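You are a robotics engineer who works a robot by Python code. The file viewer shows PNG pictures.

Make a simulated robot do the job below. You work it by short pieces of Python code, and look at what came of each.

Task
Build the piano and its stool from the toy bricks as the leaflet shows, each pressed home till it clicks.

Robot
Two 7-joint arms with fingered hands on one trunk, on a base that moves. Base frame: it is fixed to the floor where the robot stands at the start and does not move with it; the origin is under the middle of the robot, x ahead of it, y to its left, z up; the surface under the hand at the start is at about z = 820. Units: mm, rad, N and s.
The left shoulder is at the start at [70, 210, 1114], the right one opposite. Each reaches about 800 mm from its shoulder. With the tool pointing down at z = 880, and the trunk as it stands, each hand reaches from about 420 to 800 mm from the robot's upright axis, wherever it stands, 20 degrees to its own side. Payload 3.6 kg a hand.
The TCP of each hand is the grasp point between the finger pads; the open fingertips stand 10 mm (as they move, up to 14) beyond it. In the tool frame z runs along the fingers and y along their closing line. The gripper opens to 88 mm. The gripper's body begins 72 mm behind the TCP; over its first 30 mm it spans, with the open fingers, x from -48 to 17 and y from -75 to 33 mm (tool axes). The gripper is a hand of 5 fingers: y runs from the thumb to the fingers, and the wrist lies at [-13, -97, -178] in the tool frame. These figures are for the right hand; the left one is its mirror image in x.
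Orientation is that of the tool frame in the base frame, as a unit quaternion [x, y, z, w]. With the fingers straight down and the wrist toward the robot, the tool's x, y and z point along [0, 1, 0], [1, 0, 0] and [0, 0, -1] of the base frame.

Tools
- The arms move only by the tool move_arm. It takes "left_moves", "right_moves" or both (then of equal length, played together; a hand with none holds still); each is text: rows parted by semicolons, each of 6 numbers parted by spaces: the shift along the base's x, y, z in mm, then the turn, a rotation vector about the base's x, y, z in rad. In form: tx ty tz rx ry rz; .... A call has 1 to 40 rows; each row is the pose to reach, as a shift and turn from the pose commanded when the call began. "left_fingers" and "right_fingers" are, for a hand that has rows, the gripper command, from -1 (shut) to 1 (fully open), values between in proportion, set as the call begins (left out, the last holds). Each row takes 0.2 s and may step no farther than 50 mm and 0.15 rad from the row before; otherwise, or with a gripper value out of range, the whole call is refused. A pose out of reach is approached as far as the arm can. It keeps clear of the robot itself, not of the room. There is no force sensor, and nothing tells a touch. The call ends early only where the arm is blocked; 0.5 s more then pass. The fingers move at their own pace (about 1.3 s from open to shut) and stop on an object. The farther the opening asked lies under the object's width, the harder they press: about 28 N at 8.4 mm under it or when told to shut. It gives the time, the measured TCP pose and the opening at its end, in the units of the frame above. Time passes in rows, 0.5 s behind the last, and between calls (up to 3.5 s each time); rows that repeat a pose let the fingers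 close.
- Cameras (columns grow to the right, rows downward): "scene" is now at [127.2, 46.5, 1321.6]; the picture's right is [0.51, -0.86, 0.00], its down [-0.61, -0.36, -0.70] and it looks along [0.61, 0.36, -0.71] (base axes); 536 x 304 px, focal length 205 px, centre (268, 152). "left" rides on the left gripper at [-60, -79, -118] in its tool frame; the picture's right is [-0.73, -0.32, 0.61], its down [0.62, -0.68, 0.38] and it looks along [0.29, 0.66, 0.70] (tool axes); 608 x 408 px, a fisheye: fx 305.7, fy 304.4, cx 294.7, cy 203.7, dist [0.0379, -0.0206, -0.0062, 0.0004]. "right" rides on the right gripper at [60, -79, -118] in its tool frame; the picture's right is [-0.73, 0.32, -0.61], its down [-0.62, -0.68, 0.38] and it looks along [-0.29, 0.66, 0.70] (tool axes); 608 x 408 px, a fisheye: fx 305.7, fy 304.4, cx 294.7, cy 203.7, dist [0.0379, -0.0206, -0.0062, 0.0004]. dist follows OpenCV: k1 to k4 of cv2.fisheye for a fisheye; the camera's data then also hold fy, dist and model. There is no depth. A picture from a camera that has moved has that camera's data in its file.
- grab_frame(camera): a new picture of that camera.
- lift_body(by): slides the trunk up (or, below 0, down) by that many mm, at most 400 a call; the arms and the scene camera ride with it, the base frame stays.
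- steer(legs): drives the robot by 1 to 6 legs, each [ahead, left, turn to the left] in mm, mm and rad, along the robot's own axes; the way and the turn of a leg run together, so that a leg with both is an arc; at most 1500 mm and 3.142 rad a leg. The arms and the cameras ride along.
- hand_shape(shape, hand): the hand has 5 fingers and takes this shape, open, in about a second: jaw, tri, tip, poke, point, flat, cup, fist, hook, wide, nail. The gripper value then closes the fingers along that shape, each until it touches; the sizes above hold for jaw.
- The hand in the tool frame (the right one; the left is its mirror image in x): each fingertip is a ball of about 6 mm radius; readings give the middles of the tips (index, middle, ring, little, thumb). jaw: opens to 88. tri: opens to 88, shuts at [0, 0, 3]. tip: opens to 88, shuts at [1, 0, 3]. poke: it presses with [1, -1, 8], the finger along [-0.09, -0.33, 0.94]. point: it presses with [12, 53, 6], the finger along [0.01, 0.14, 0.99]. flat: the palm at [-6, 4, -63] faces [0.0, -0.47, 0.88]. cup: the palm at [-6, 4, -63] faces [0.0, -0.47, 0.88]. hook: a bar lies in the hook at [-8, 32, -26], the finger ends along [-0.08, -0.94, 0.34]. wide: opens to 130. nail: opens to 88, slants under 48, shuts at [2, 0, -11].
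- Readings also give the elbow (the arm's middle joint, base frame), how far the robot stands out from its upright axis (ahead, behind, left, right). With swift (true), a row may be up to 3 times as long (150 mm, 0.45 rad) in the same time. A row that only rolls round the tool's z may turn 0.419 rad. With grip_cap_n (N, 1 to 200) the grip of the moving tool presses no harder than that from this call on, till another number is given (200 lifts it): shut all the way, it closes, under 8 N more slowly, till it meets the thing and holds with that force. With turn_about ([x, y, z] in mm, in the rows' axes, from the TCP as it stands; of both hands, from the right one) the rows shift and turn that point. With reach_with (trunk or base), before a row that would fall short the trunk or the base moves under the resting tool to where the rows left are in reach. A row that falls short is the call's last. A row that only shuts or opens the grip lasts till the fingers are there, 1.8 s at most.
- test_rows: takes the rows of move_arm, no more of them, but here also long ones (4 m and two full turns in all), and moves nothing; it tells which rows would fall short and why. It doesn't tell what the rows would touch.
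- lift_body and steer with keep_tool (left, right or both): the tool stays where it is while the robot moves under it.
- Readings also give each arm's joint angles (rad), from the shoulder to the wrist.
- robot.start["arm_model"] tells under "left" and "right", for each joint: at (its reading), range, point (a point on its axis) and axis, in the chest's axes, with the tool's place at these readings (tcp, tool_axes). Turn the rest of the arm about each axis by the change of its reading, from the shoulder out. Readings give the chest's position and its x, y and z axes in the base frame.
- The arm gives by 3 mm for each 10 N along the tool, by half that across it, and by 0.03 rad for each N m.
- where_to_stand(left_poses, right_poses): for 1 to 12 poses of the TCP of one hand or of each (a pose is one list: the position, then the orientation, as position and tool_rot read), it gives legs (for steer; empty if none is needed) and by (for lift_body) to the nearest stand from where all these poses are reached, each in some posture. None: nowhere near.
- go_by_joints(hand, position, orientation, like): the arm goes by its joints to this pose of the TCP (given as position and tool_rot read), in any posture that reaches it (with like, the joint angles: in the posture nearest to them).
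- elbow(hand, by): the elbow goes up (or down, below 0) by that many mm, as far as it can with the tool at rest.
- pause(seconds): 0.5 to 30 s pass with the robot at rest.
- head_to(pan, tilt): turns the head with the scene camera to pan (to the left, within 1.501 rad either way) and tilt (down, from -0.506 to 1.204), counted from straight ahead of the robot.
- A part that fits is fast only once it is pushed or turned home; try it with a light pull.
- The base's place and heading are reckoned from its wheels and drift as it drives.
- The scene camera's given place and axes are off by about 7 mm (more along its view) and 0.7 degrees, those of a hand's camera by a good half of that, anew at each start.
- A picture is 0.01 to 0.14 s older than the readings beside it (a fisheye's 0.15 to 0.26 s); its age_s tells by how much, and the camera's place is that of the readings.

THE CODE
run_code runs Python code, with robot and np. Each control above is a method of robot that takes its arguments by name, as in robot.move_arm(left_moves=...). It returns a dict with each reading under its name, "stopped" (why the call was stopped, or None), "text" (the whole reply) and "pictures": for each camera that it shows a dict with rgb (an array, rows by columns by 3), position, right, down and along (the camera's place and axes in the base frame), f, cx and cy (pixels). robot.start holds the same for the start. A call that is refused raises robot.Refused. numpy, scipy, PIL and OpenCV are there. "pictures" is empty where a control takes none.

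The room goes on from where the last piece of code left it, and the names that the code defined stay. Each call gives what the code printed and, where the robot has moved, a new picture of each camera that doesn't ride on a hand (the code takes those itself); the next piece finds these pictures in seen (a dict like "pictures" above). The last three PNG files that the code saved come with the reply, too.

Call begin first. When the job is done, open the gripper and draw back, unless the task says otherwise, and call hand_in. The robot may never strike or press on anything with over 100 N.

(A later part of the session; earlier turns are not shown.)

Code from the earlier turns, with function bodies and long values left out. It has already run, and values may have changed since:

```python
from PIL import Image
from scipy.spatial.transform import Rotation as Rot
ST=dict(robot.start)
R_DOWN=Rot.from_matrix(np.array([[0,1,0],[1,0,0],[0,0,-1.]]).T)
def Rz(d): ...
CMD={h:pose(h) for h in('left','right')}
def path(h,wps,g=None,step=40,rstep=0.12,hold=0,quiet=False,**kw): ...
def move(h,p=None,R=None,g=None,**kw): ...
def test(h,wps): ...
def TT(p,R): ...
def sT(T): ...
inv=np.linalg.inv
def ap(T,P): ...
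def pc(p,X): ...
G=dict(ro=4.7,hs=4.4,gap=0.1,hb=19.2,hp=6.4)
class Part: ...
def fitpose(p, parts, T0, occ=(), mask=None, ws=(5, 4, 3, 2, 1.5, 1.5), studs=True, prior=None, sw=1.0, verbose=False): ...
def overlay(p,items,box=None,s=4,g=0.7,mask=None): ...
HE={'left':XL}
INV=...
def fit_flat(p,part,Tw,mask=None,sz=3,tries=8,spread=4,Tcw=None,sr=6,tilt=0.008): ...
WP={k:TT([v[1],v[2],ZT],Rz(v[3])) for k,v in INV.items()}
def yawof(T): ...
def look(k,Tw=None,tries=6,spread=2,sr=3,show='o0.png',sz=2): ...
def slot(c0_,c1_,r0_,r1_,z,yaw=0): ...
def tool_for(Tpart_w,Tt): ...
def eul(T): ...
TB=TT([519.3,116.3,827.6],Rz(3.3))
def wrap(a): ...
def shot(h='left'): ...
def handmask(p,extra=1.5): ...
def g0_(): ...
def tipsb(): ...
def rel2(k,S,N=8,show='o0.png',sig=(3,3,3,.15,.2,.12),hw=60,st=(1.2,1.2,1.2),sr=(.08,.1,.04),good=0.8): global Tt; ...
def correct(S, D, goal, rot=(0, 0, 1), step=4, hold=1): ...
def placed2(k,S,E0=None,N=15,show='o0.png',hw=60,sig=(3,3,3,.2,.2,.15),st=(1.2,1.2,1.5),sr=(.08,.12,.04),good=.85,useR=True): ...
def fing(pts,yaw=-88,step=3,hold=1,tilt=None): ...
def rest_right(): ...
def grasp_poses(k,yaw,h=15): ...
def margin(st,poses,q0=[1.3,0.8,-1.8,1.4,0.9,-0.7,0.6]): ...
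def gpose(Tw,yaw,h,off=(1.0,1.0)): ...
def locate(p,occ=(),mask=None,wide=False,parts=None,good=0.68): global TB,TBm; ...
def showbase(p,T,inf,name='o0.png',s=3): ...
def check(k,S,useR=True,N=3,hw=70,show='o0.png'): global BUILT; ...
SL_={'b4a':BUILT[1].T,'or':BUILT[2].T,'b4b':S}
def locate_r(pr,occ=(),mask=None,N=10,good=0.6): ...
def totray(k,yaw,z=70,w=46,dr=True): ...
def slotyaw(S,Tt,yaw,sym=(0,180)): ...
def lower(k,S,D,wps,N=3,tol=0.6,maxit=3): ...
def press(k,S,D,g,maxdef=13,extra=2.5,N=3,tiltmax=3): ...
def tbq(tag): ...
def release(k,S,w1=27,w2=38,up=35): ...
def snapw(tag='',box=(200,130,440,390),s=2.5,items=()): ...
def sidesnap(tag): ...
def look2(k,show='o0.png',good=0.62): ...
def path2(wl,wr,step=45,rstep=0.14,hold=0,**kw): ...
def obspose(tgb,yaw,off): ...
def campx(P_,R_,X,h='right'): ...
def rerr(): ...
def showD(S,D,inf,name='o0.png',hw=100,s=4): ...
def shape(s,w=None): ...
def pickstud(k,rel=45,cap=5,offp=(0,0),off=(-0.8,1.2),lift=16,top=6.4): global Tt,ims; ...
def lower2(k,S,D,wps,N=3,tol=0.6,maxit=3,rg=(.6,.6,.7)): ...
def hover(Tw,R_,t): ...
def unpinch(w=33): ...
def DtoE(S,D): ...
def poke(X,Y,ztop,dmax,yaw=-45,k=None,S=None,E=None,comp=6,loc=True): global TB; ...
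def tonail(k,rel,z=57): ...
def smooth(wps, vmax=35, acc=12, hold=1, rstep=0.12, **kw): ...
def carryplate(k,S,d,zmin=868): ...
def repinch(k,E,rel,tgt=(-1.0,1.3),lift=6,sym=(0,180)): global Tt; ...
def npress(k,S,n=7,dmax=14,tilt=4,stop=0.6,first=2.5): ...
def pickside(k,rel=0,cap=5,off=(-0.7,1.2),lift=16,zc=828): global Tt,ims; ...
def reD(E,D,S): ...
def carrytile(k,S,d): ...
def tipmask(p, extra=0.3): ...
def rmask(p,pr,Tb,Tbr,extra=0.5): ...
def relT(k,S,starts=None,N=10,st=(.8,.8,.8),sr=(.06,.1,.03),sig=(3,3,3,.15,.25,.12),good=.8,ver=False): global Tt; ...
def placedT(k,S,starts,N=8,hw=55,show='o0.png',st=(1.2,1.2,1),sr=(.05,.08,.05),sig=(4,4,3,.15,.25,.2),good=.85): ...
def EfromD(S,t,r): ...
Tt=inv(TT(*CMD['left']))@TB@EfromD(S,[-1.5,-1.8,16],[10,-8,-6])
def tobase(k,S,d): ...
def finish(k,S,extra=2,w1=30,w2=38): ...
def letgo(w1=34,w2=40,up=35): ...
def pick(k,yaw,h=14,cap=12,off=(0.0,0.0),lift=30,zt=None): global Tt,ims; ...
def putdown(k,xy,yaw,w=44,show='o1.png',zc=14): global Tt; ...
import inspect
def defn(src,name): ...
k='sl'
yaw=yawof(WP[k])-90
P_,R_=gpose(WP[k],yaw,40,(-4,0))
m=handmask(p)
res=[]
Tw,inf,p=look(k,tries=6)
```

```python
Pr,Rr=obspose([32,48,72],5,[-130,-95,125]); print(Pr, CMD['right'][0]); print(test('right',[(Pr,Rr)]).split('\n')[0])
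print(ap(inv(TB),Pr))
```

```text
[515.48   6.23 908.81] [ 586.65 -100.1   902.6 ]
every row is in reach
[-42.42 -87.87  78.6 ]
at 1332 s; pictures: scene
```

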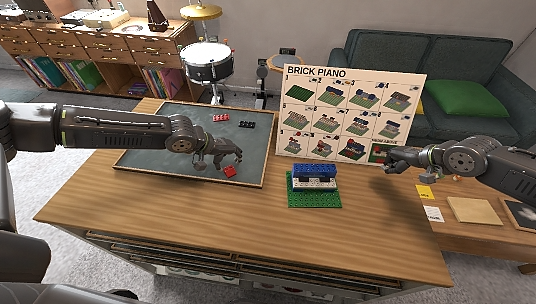

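```python
path('right',[([545,-70,915],Rr,25),(Pr,Rr,20)],hold=1,quiet=True)
pick(k,yawof(WP[k])-90,h=16.5,cap=18,off=(-3,0),zt=17)
```

```text
sl [537.52 367.97 828.05] rot [ 0.55 -0.09 44.91] 177 0.77 0.2 [0.2  0.29 0.51]
sl [536.72 367.84 827.12] rot [ 0.66 -0.1  45.24] 170 0.76 0.23 [0.18 0.3  0.44]
in tool [-3.66 -0.47 17.38]
open 1336.4 45.2 [[-8.2, 29.1, 3.7], [7.6, 29.0, 2.7], [0.3, -30.6, 2.5]] z 845.3
shut 1338.3 23.6 [[-6.8, 18.1, 3.0], [7.8, 18.4, 2.8], [-0.1, -20.0, 2.3]] z 845.2
lift 1339.6 23.4 [[-6.8, 18.1, 3.0], [7.8, 18.4, 2.8], [-0.1, -20.0, 2.3]] z 873.3
held [-3.33  0.49 16.14] rot [-178.89    1.29   -0.76] 119 0.71 0.21 [0.23 0.43 0.61 0.77 0.91 0.46] 23.4
at 1340 s; pictures: scene, o0.png
```

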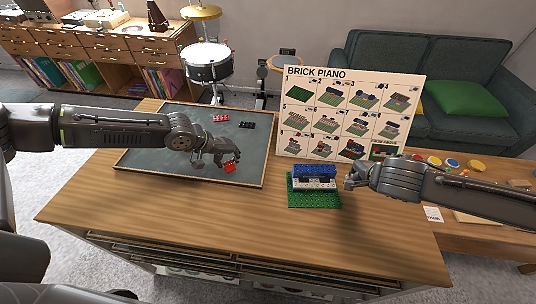

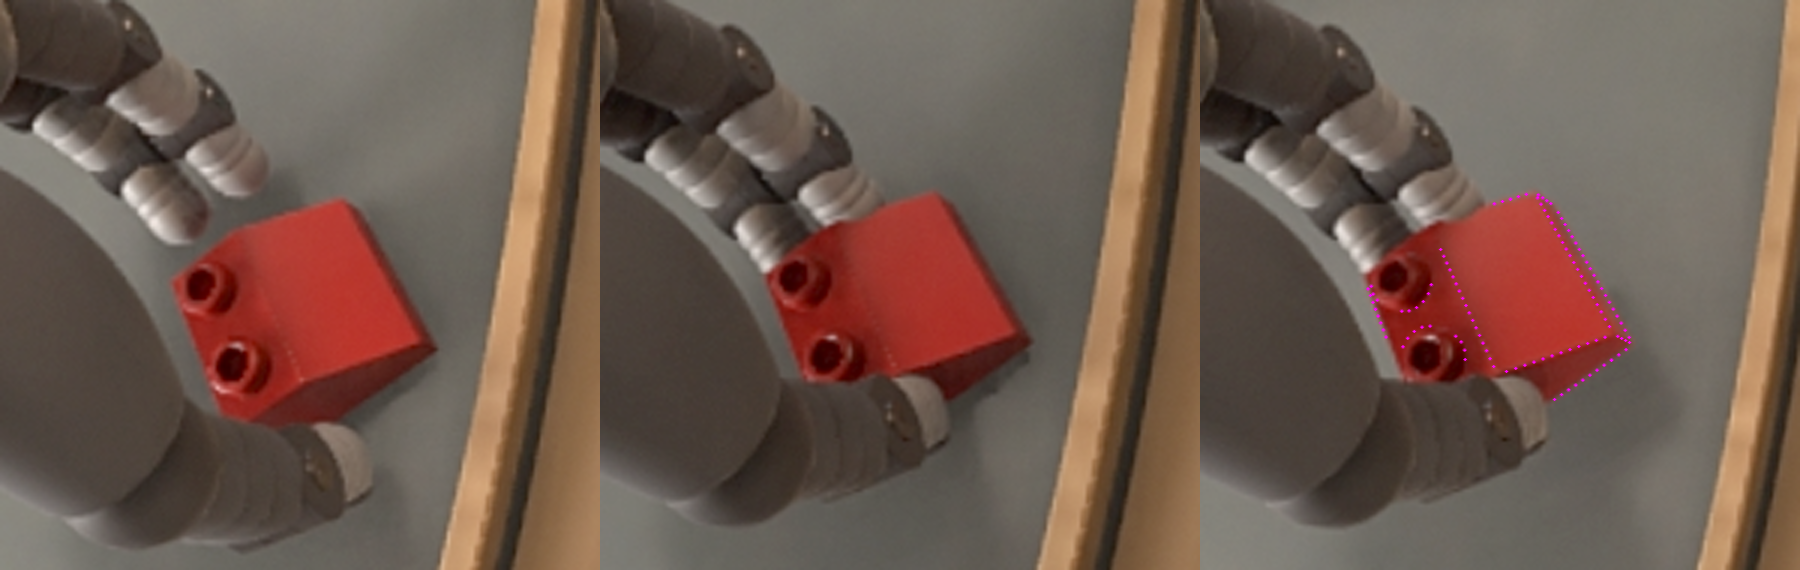

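```python
S=slot(1,2,5,6,64.0); print(sT(S))
if abs(yawof(S))>1: S=TT(S[:3,3],np.eye(3))
ok=tobase(k,S,[0,0,16]); print(ok, CMD['left'][0], yawof(TT([0,0,0],CMD['left'][1]*R_DOWN.inv())))
if ok:
    p=shot(); Tb,infb=locate(p,occ=[INV[k][0].at(inv(HE['left'])@Tt)],wide=True); print(infb['inl'],TB[:3,3]); showbase(p,Tb,infb,name='o1.png',s=4)
    Tt[2,3]-=0.5
    D,inf=rel2(k,S)
```

```text
[32. 48. 64.] rot [0. 0. 0.]
[1.63, 0.463, -1.936, 1.573, 1.927, -0.623, -0.48] 22.8
True [565.2  155.6  925.83] -79.35945926541301
0.6789655726525861 [537.49 101.59 827.94]
rel [ 2.25  0.66 18.38] rot [ 0.31 -2.44 -2.21] | in hand [-3.1  -0.08 15.11] | inl 0.71 (0.68 0.58) w 22.8 TB [537.48 101.58 827.93] t 1343.3
at 1343 s; pictures: scene, o1.png, o0.png
```

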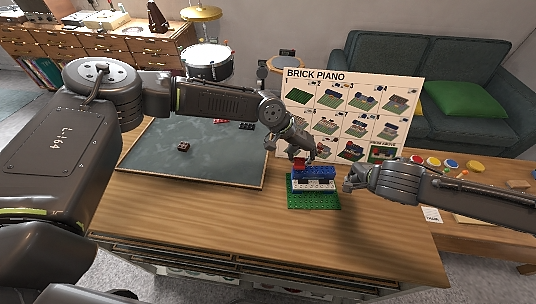

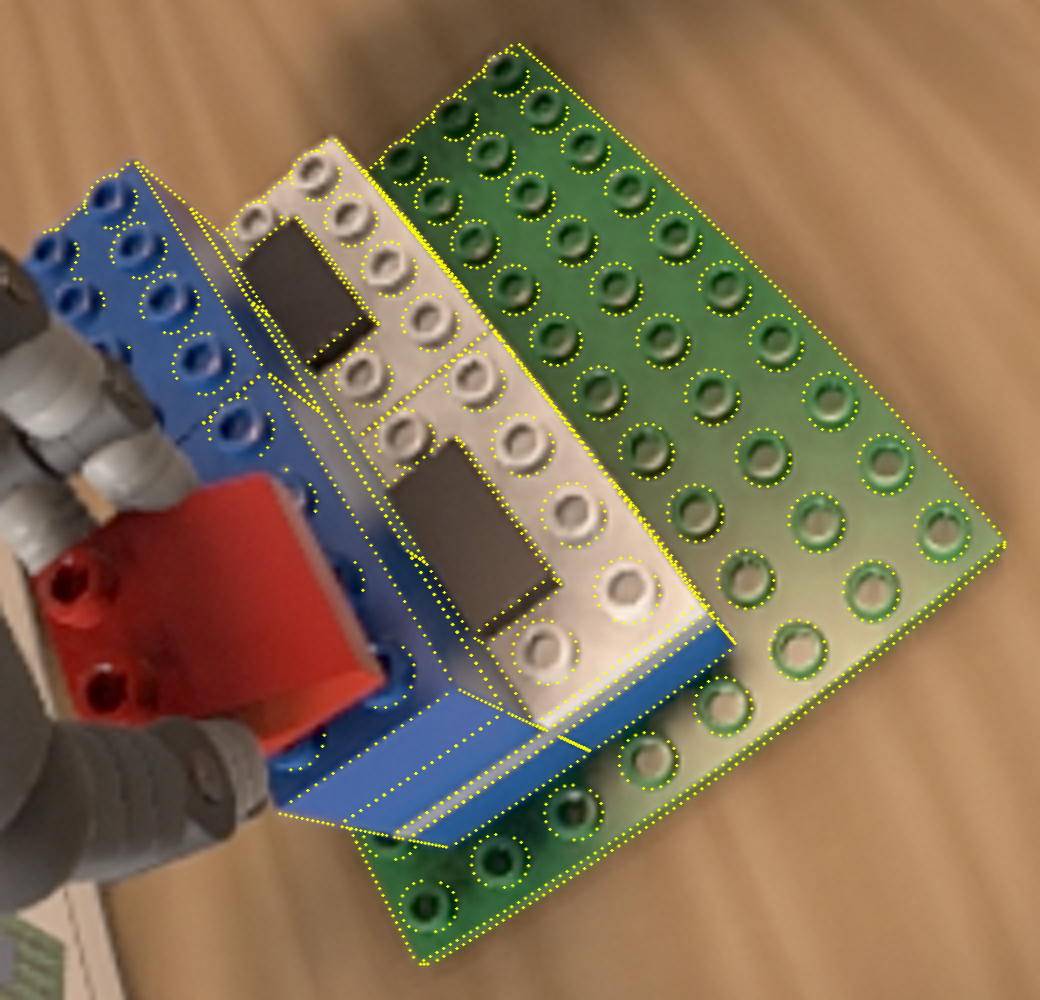

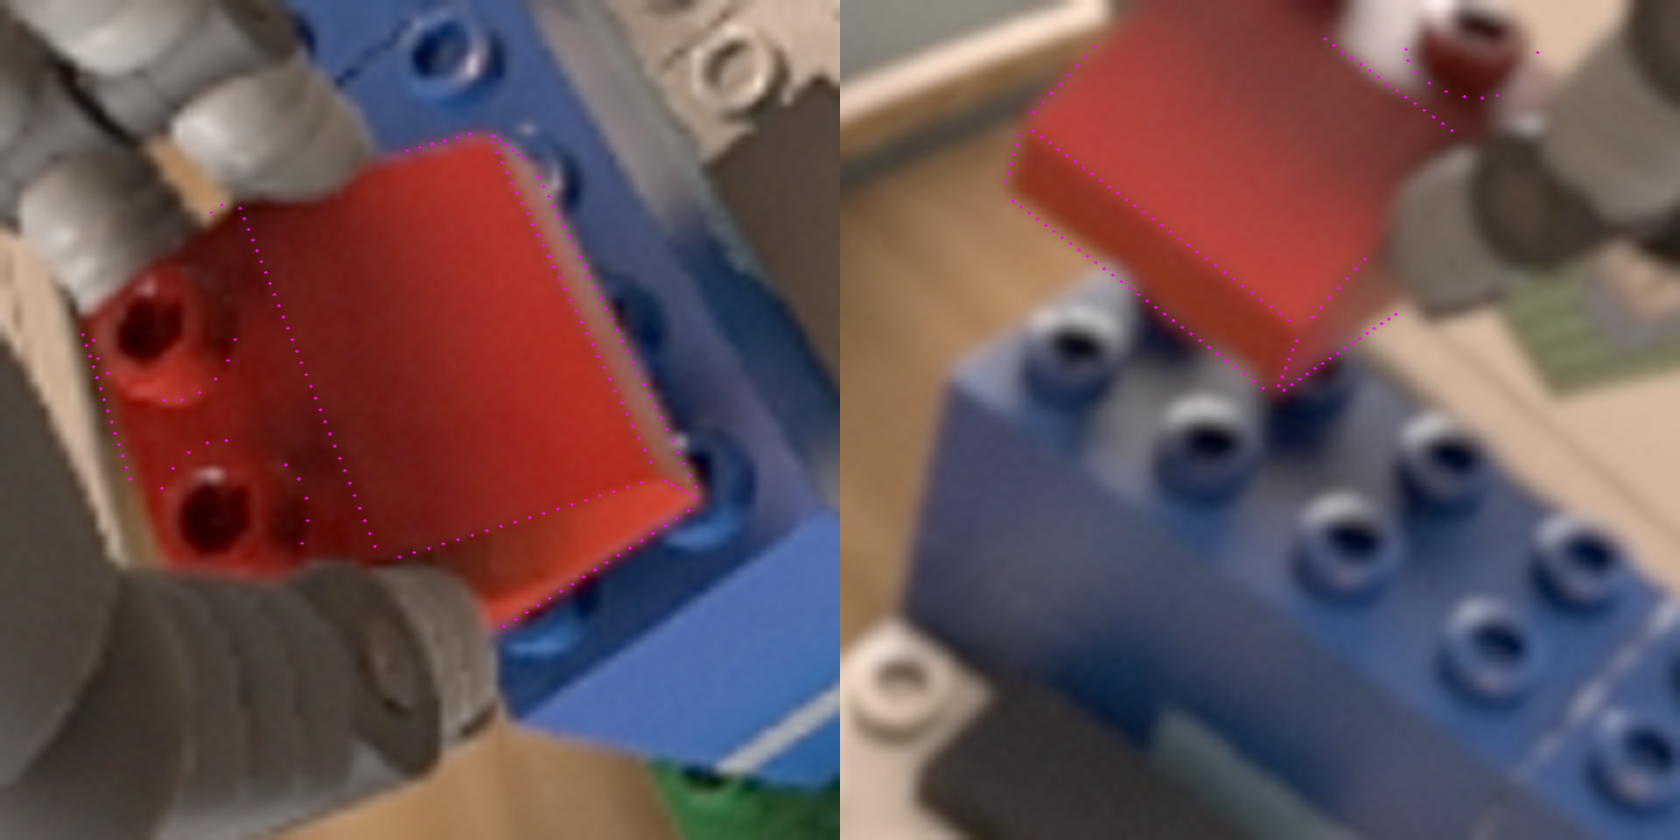

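```python
D,inf=lower2(k,S,D,[(0,0,10),(0.2,0,6)],rg=(.7,.7,.7))
D,inf=rel2(k,S)
```

```text
rel [-0.19  1.32 12.67] rot [ 0.56 -0.93 -0.4 ] | in hand [-3.78 -0.27 14.79] | inl 0.62 (0.69 0.55) w 22.7 TB [537.01  99.86 826.02] t 1344.1
rel [-0.82  0.6   6.05] rot [ 0.01 -0.58  0.15] | in hand [-3.66 -0.09 15.18] | inl 0.71 (0.70 0.55) w 22.8 TB [538.44  99.47 825.39] t 1345.1
rel [-1.28  0.4   4.69] rot [-0.51 -1.02  3.4 ] | in hand [-4.47  0.01 14.83] | inl 0.59 (0.70 0.55) w 22.9 TB [538.91  99.12 827.15] t 1345.6
rel [1.1  0.07 5.1 ] rot [0.3  0.53 1.06] | in hand [-4.62 -0.09 14.73] | inl 0.63 (0.72 0.56) w 22.1 TB [537.88  99.25 827.94] t 1346.4
rel [1.08 0.14 5.04] rot [0.44 0.64 1.1 ] | in hand [-4.63 -0.15 14.78] | inl 0.62 (0.72 0.55) w 22.1 TB [537.88  99.25 827.95] t 1346.4
at 1346 s; pictures: scene, o0.png
```

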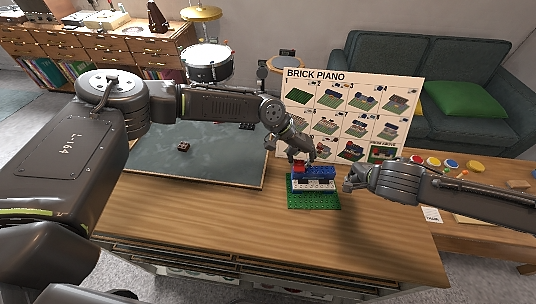

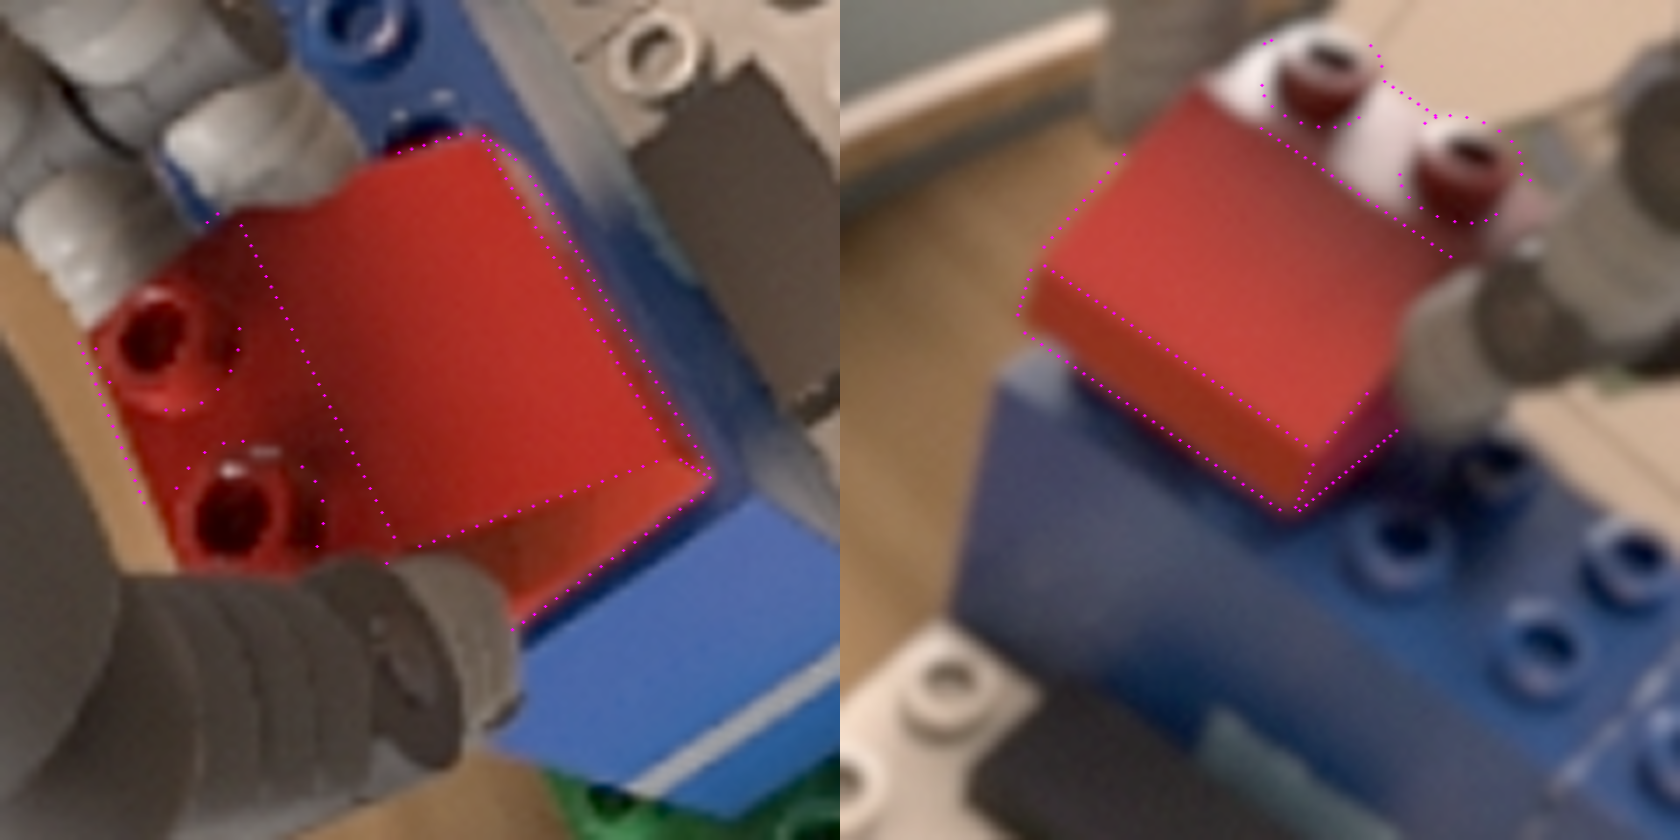

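```python
correct(S,D,(0.2,0.0,3.6),rot=(0,0,.7),step=2); D,inf=rel2(k,S,show=None,N=5,good=.72)
if D[2,3]>3.9 or np.abs(D[:2,3]).max()>0.8:
    correct(S,D,(0.2,0.0,3.2),rot=(0,0,.6),step=2); D,inf=rel2(k,S,show=None,N=5,good=.72)
if D[2,3]<3.9 or np.abs(D[:2,3]).max()<0.6:
    D,inf=npress(k,S,dmax=9,n=6)
D,inf=rel2(k,S)
```

```text
rel [ 1.02 -0.16  4.49] rot [ 0.76 -1.19 -1.04] | in hand [-3.77 -0.37 14.96] | inl 0.68 (0.70 0.56) w 22.4 TB [537.8   99.57 826.87] t 1347.2
rel [0.22 0.21 3.76] rot [ 0.13 -0.21 -0.01] | in hand [-3.92 -0.13 14.72] | inl 0.69 (0.70 0.55) w 22.4 TB [538.03  99.06 826.48] t 1347.7
rel [0.16 0.24 3.6 ] rot [ 0.23 -0.44  0.22] | in hand [-3.89 -0.19 14.48] | inl 0.68 (0.70 0.54) w 22.5 TB [537.83  99.17 824.45] t 1348.4
   defl 2.1
rel [0.14 0.13 2.68] rot [0.2  2.34 0.21] | in hand [-4.5  -0.2  14.07] | inl 0.68 (0.72 0.55) w 22.4 TB [537.29  99.21 823.28] t 1349.1
   defl 3.3
rel [0.16 0.26 1.45] rot [0.46 2.27 0.19] | in hand [-4.32 -0.53 13.73] | inl 0.69 (0.72 0.55) w 22.8 TB [537.39  99.44 822.34] t 1349.9
   defl 4.3
rel [0.01 0.31 0.68] rot [0.47 0.96 0.25] | in hand [-4.18 -0.58 13.64] | inl 0.66 (0.71 0.54) w 22.9 TB [537.59  99.59 820.64] t 1350.8
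   defl 6.8
rel [ 0.06  0.31 -0.01] rot [ 0.7  -1.42  0.14] | in hand [-3.94 -0.62 13.58] | inl 0.64 (0.71 0.54) w 23.4 TB [537.78  99.62 818.91] t 1351.4
   defl 8.8
rel [0.1  0.31 0.05] rot [ 0.65 -1.62  0.13] | in hand [-3.91 -0.61 13.5 ] | inl 0.65 (0.71 0.54) w 23.4 TB [537.78  99.63 818.91] t 1351.4
at 1351 s; pictures: scene, o0.png
```

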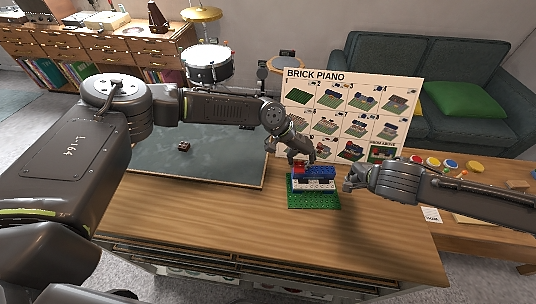

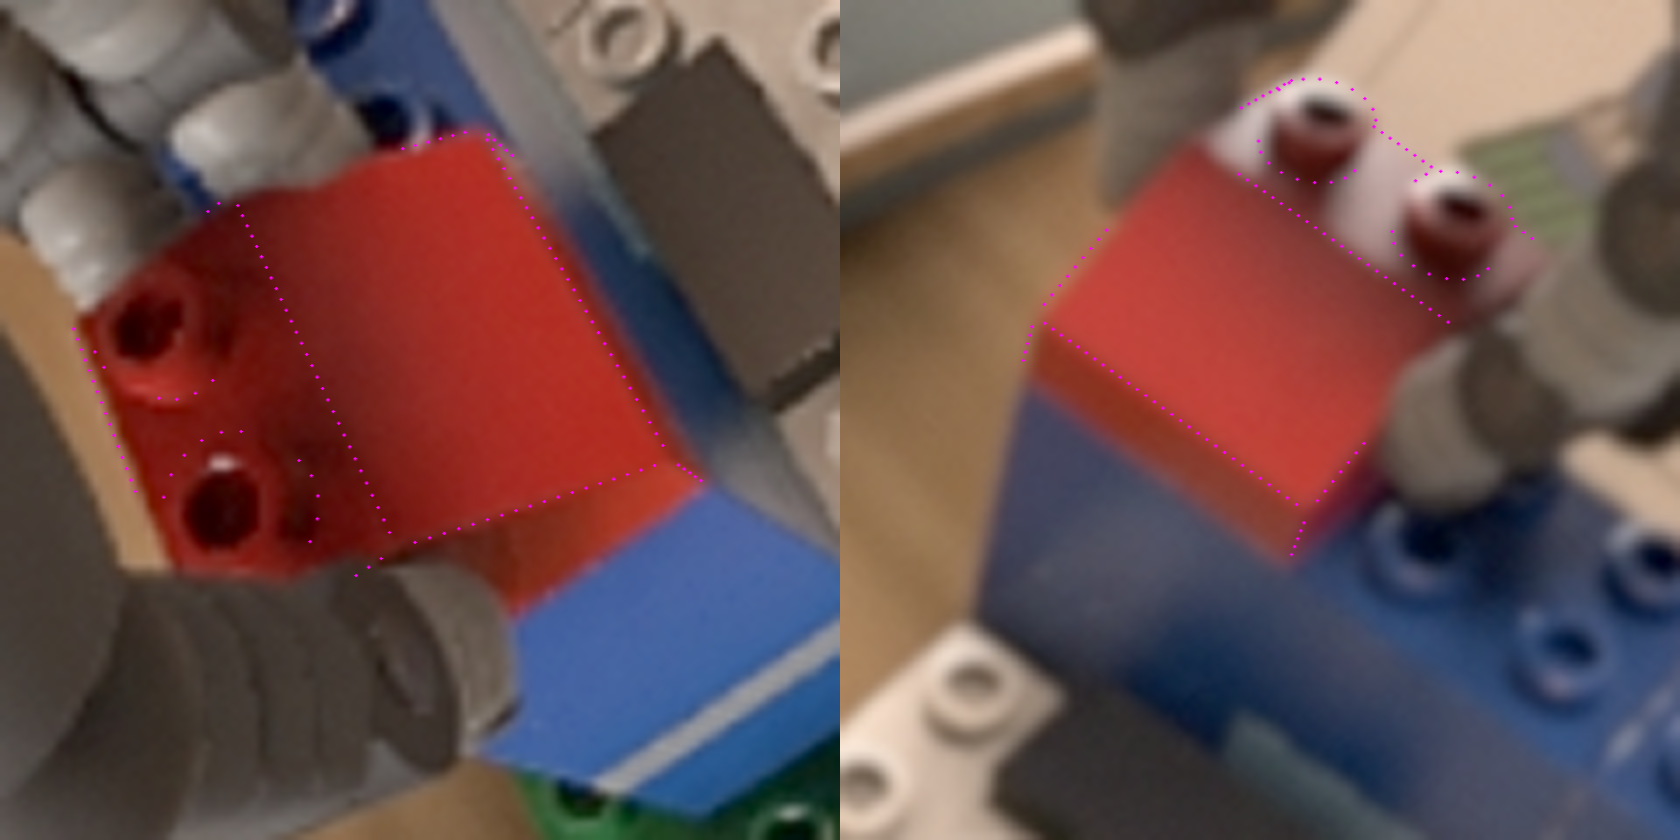

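```python
finish(k,S,extra=1.5,w1=32,w2=42)
E=check(k,S)
print(list(SL_.keys()), CMD['left'][0])
```

```text
last defl 8.3
placed sl [0.28 0.24 0.22] rot [ 0.08 -2.34  0.17] inl 0.71 (0.69, 0.54) TB [538.02  98.83 829.3 ] 11.1
['b4a', 'or', 'b4b', 'b2a', 'b2b', 'g1', 'g2', 'w1', 'w2', 't1', 't2', 'b2c', 'lb', 'b2d', 'b4c', 'b4d', 'sl'] [565.51 152.76 939.8 ]
at 1358 s; pictures: scene, o0.png
```

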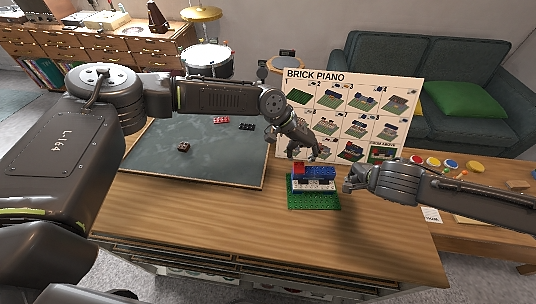

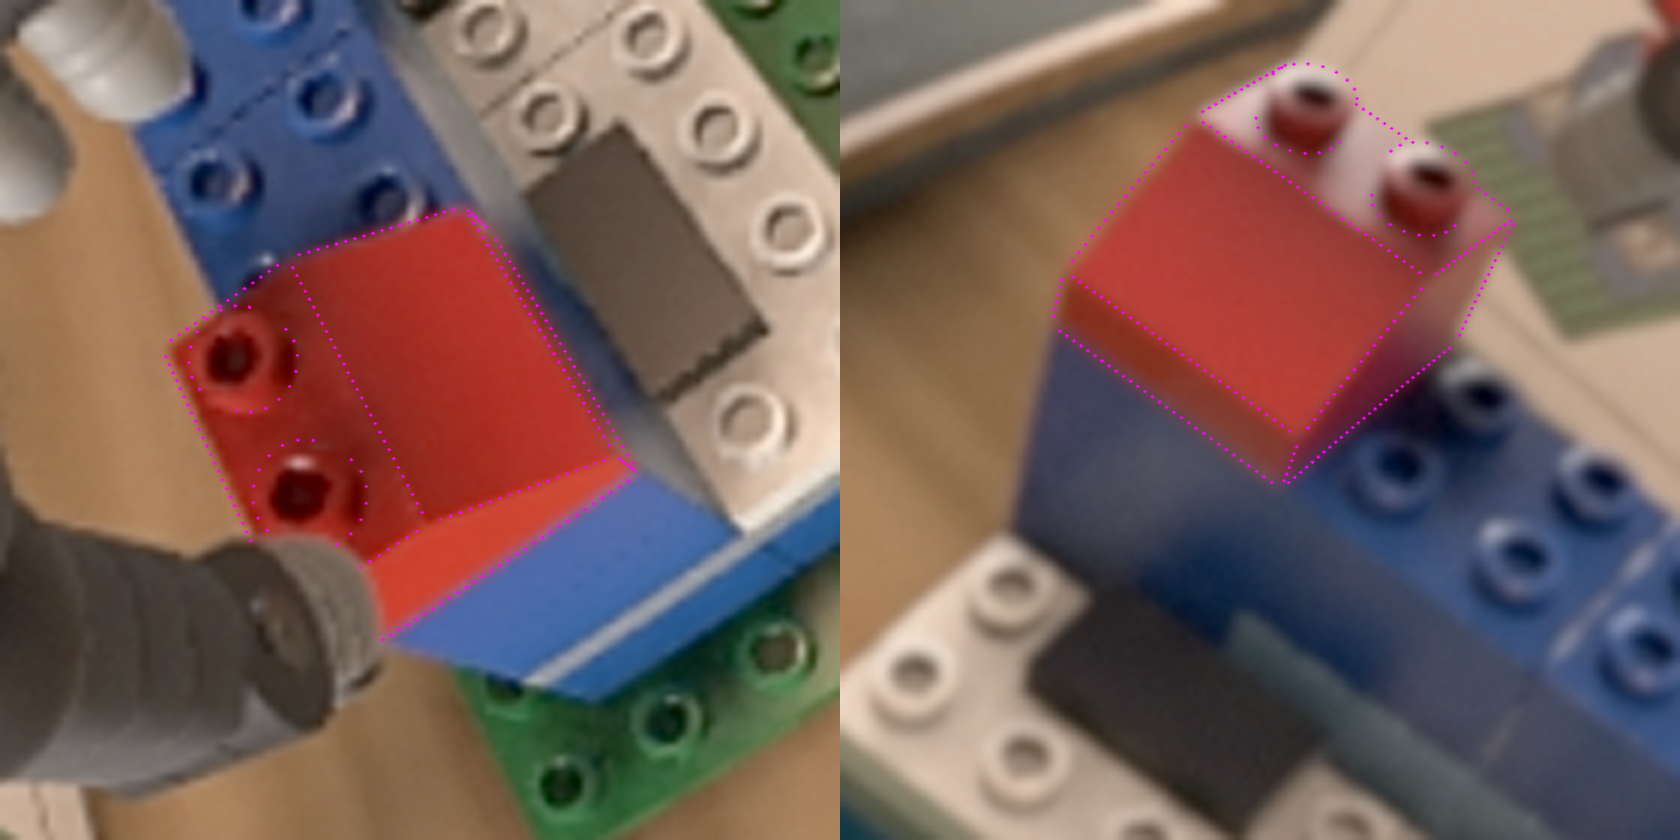

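```python
def zoomat(p,c,hw=45,s=10):
    x,y=c; return Image.fromarray(p['rgb']).crop((int(x-hw),int(y-hw),int(x+hw),int(y+hw))).resize((2*hw*s,2*hw*s),Image.BICUBIC)
def side(ims,name):
    W=sum(i.width for i in ims); H=max(i.height for i in ims); o=Image.new('RGB',(W,H)); x=0
    for i in ims: o.paste(i,(x,0)); x+=i.width
    o.save(name)
p=shot(); pr=shot('right'); Tb,_=locate(p); Tbr,_=locate_r(pr)
side([zoomat(p,pc(p,ap(Tb,np.array([32,64,66.]))),45,10),zoomat(pr,pc(pr,ap(Tbr,np.array([32,32,68.]))),45,10)],'o0.png')
```

```text
at 1358 s; pictures: o0.png
```

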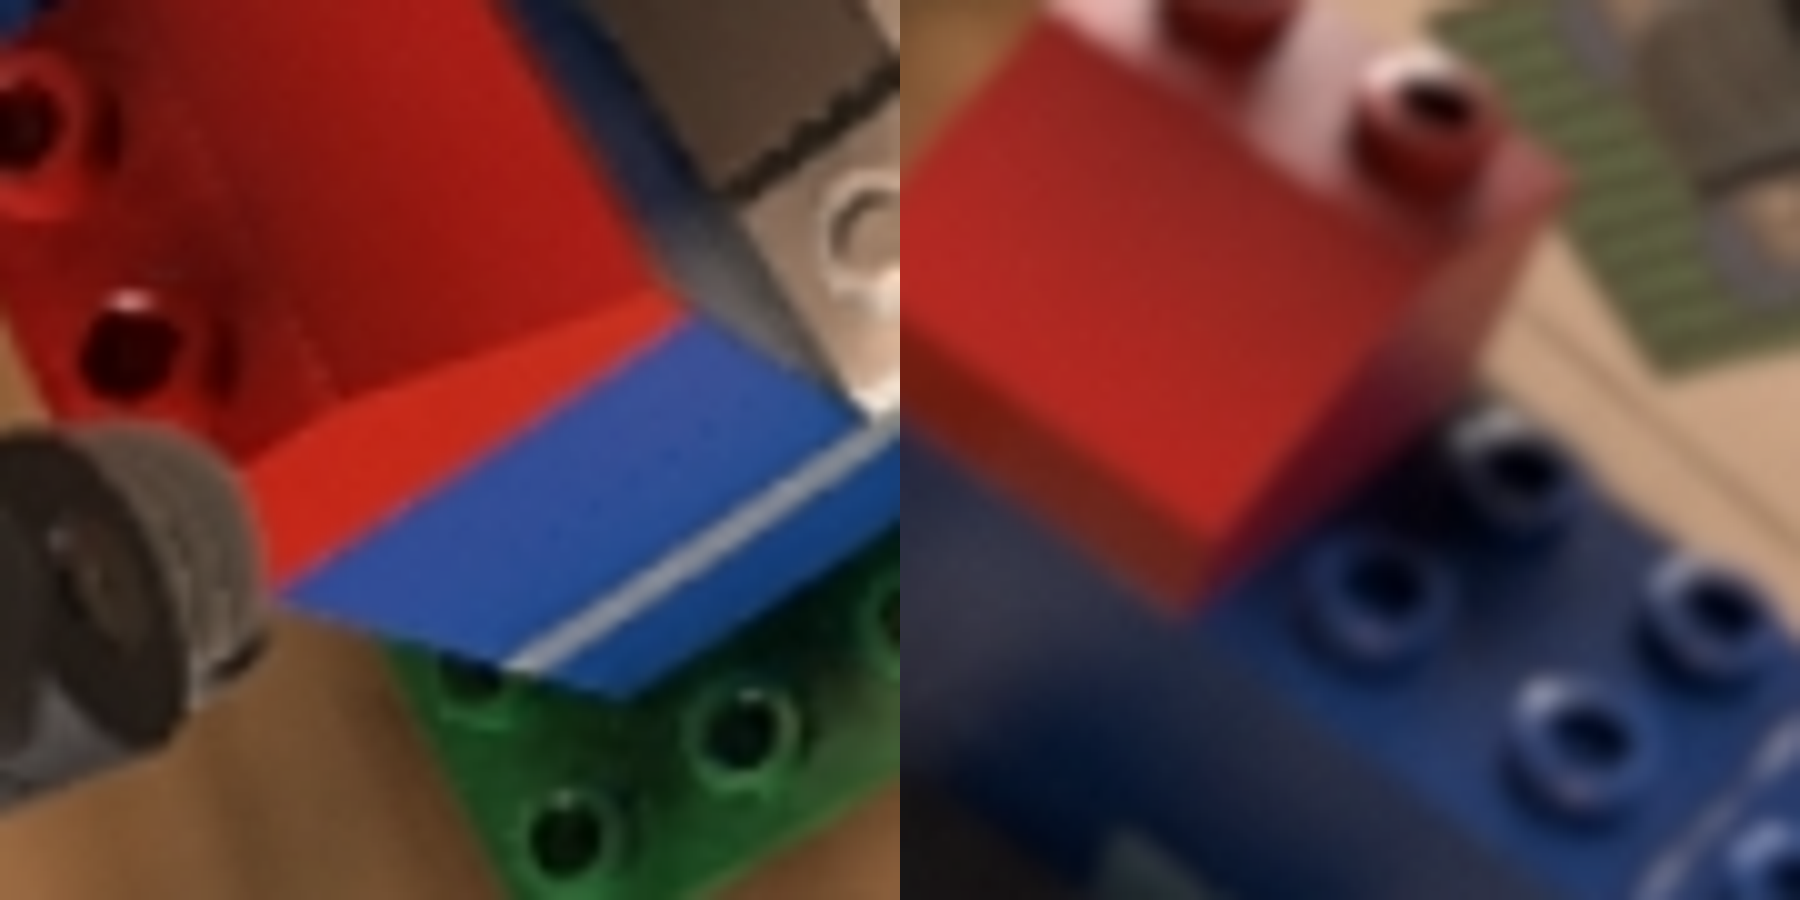

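```python
print(sT(WP['bp']),INV['bp'][0].nx,INV['bp'][0].ny,INV['bp'][0].h, INV['bp'][1:])
```

```text
[772.91 379.65 827.5 ] rot [0.   0.   4.32] 2 4 6.4 (775, 378, 3)
at 1358 s; pictures: none, as the robot has not moved
```

```python
k='bp'
p0,R0=CMD['left']
path('left',[([p0[0]-10,p0[1]+30,965],R0,25),([540,300,960],Rz(-50)*R_DOWN,40)],hold=1,quiet=True)
shape('nail',42); print(ST['left_shape'],{a:v for a,v in ST.items() if 'left' in a and 'tip' in a})
Pr,Rr=obspose([32,0,70],35,[-85,-170,135]); print(Pr,test('right',[(Pr,Rr)]).split('\n')[0])
path('right',[([530,-60,915],Rr,25),(Pr,Rr,20)],hold=1,quiet=True)
c=WP[k][:3,3]; R_=Rz(wrap(yawof(WP[k])))*R_DOWN
print(test('left',[([600,380,940],R_),([c[0],c[1],930],R_),([c[0],c[1],822],R_)]).split('\n')[0])
```

```text
nail {'left_fingertips': [[-0.1, 27.4, -9.5], [7.4, -2.6, -39.4], [20.6, -6.1, -46.1], [30.6, -6.9, -51.7], [0.3, -27.8, -11.2]]}
[584.12 -69.43 915.95] every row is in reach
every row is in reach
at 1366 s; pictures: scene
```

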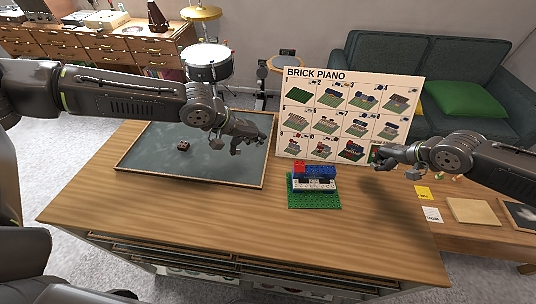

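```python
path('left',[([600,380,940],R_,35)],hold=0,quiet=True)
tonail(k,0)
```

```text
bp [774.52 377.31 828.82] rot [0.15 0.17 4.43] 0.83
at 1370 s; pictures: scene, o0.png
```

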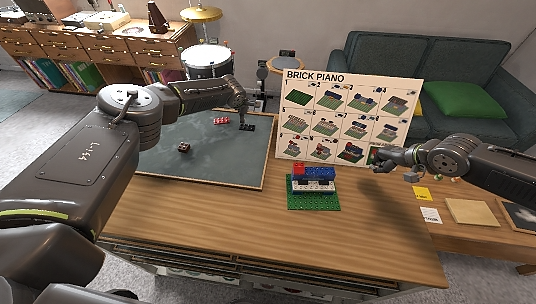

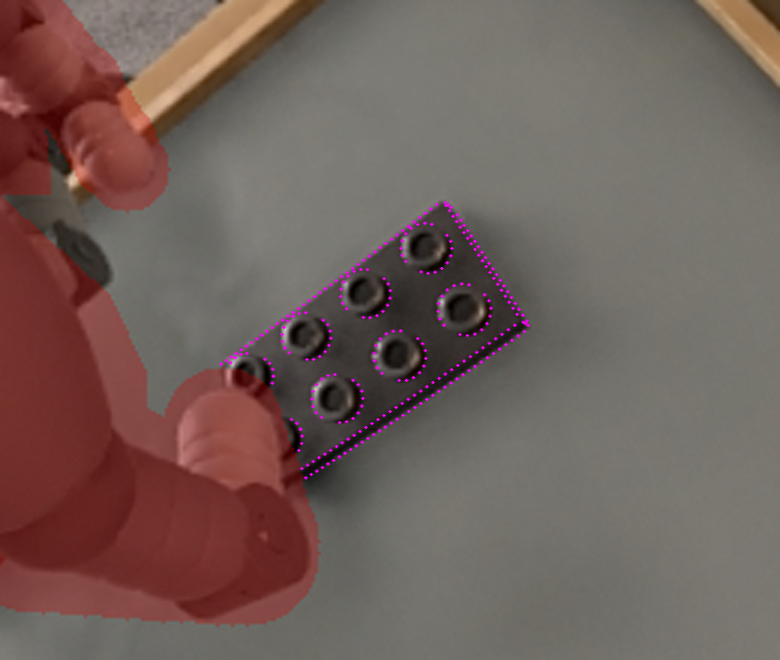

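```python
ok=pickside(k); print(ok)
if ok:
    S=slotyaw(slot(3,6,5,6,64.0),Tt,11)
    P_,R_=tool_for(TB@TT([0,-5,27],np.eye(3))@S,Tt); R_=Rz(yawof(TT([0,0,0],R_*R_DOWN.inv())))*R_DOWN
    p0,R0=CMD['left']; print(P_)
    smooth([([p0[0]-10,p0[1],875],R0),([630,370,905],R0),([555,255,934],R_),([P_[0],P_[1],932],R_),(P_,R_)],vmax=40)
    p=shot(); Tb,infb=locate(p,occ=[INV[k][0].at(inv(HE['left'])@Tt)],wide=True); print(infb['inl'],TB[:3,3])
    D,inf=relT(k,S); showD(S,D,inf,'o1.png',70,6)
```

```text
bp [775.67 376.93 828.71] rot [0.27 0.29 4.58] 247 0.79 0.25 [0.28 0.16 0.44]
bp [775.76 377.63 828.51] rot [0.19 0.24 4.34] 221 0.71 0.25 [0.28 0.16 0.4 ]
in tool [-0.01  1.35  8.49]
826.1 -0.8; 824.9 -0.3; 823.7 0.8; 822.5 1.9; 821.3 3.1; held [ 0.33  1.6  -4.18] rot [-179.87   -0.44   90.36] 215 0.61 0.25 [0.4  0.19 0.54 0.57 0.62 0.37] 42.0
down 1377.0 w 42.0 [[0.5, 26.7, -10.8], [7.4, -2.6, -39.4], [0.3, -27.8, -11.2]] z 824.4 cmd 821.3
shut 1378.1 w 33.1 [[-1.5, 17.8, -10.6], [7.4, -2.6, -39.4], [0.0, -25.2, -11.5]] z 822.2 cmd 821.3
lift 1379.3 w 25.0 [[-1.5, 17.1, -10.3], [6.8, -3.1, -46.8], [-1.2, -23.3, -11.2]] z 836.7 cmd 837.3
held [0.6  2.55 1.77] rot [-176.33   -2.53   90.21] 193 0.39 0.34 [0.67 0.2  0.84 0.84 0.95 0.53] 25.0
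False
at 1379 s; pictures: scene, o0.png
```

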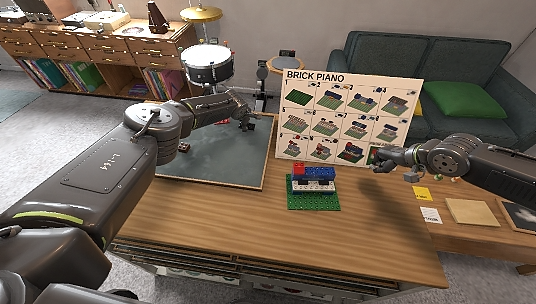

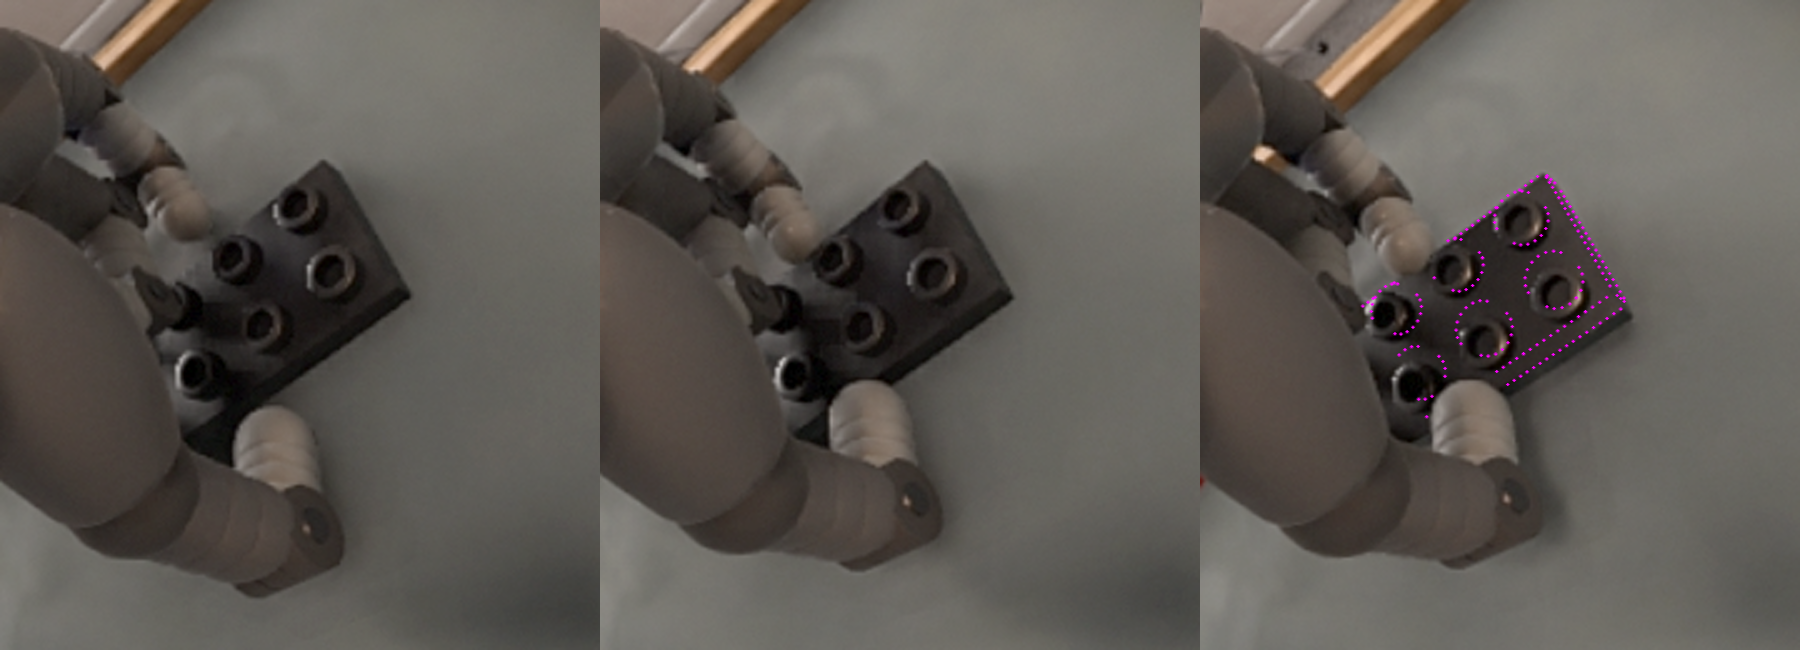

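```python
def heldroll(k,T0,rolls=(-16,-9,0,9,16),zs=(-2.5,0),show='o0.png'):
    p=shot(); m=tipmask(p); best=None
    for a in rolls:
        for z in zs:
            T1=TT([0.3,1.2,z],Rot.from_rotvec([np.radians(a),0,0]).as_matrix()@T0[:3,:3]); Tc0=inv(HE['left'])@T1
            try:
                T,inf=fitpose(p,[INV[k][0]],Tc0,mask=m,studs=False,ws=(8,6,4,3),prior=(Tc0,[3,3,3,.05,.05,.1]))
                T,inf=fitpose(p,[INV[k][0]],T,mask=m,ws=(3,2,1.5,1.5),prior=(Tc0,[8,8,8,.2,.2,.2]))
            except Exception: continue
            if best is None or inf['inl']>best[1]['inl']: best=(T,inf)
    T,inf=best; Tt=HE['left']@T; print('held',sT(Tt),round(inf['inl'],2),ST['left_grip_width'],p['tips'][0],p['tips'][4],ST['clock'])
    if show: Image.fromarray(overlay(p,[(pc(p,ap(T,inf['P'])),(255,0,255))],(200,130,440,390),4)).save(show)
    return Tt,inf
Tflat=TT([0,0,0],Rot.from_euler('xyz',[180,0,90],degrees=True))
Tt,inf=heldroll(k,Tflat)
```

```text
held [-0.28 -0.92 -2.08] rot [-176.56    4.89   91.67] 0.71 25.0 [ -1.5  17.1 -10.3] [ -1.2 -23.3 -11.2] 1379.3
at 1379 s; pictures: o0.png
```

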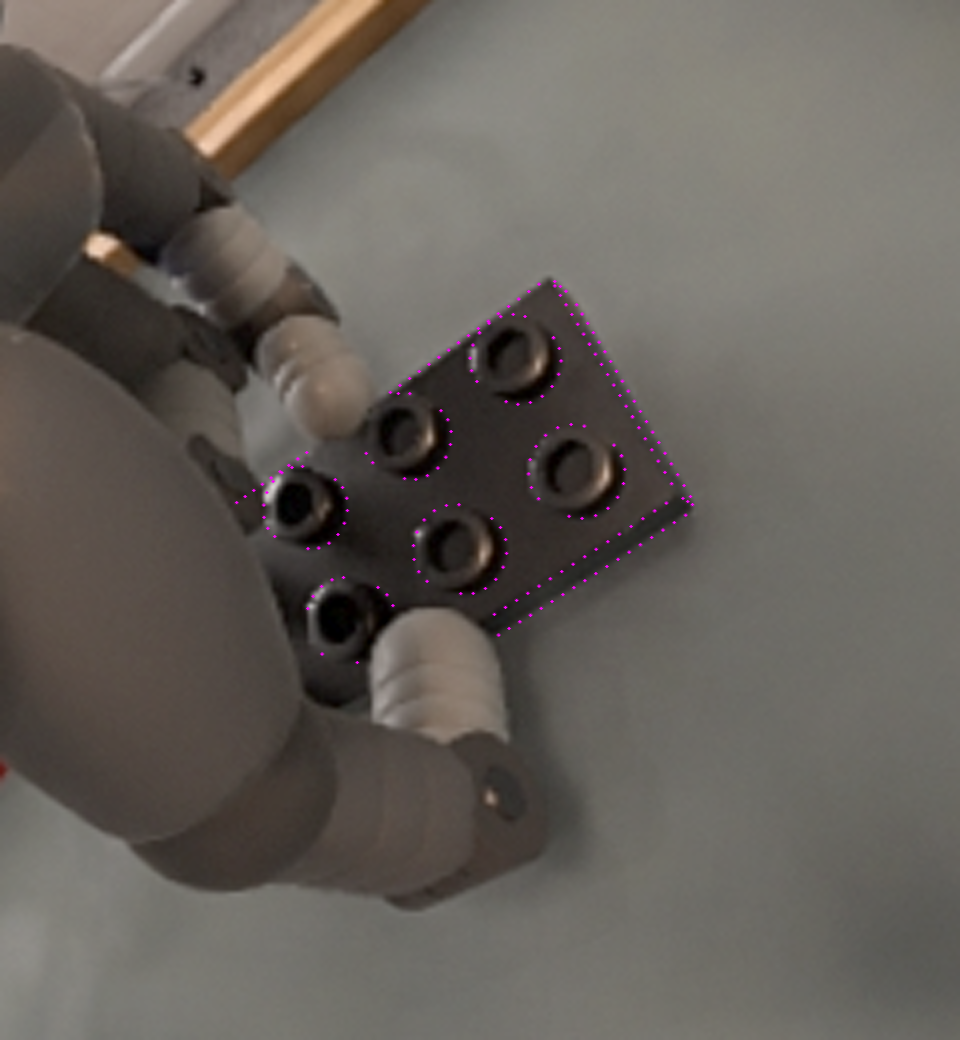

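```python
S=slotyaw(slot(3,6,5,6,64.0),Tt,11)
Tf=TT(Tt[:3,3],Rot.from_euler('xyz',[180,0,eul(Tt)[2]],degrees=True))
P_,R_=tool_for(TB@TT([0,-5,28],np.eye(3))@S,Tf); R_=Rz(yawof(TT([0,0,0],R_*R_DOWN.inv())))*R_DOWN
p0,R0=CMD['left']; print(P_)
smooth([([p0[0]-10,p0[1],872],R0),([630,370,900],R0),([555,255,934],R_),([P_[0],P_[1],932],R_),(P_,R_)],vmax=40)
Tt,inf=heldroll(k,Tt,rolls=(-5,0,5),zs=(-2,0),show='o0.png')
p=shot(); Tb,infb=locate(p,occ=[INV[k][0].at(inv(HE['left'])@Tt)],wide=True); print(infb['inl'],TB[:3,3])
D,inf=relT(k,S); showD(S,D,inf,'o1.png',70,6)
```

```text
[571.94  99.83 918.82]
held [1.82 3.22 3.75] rot [-169.59    2.96   92.52] 0.34 24.3 [-2.2 16.  -9.4] [ -0.2 -22.4 -10.5] 1383.3
0.6017426021033946 [539.04  99.85 828.03]
relT [ 2.27 -4.31 23.32] rot [11.63 -7.6  -2.09] | in hand [2.   3.37 4.02] | inl 0.37 (0.60 0.47) w 24.3 t 1383.3
at 1383 s; pictures: scene, o0.png, o1.png
```

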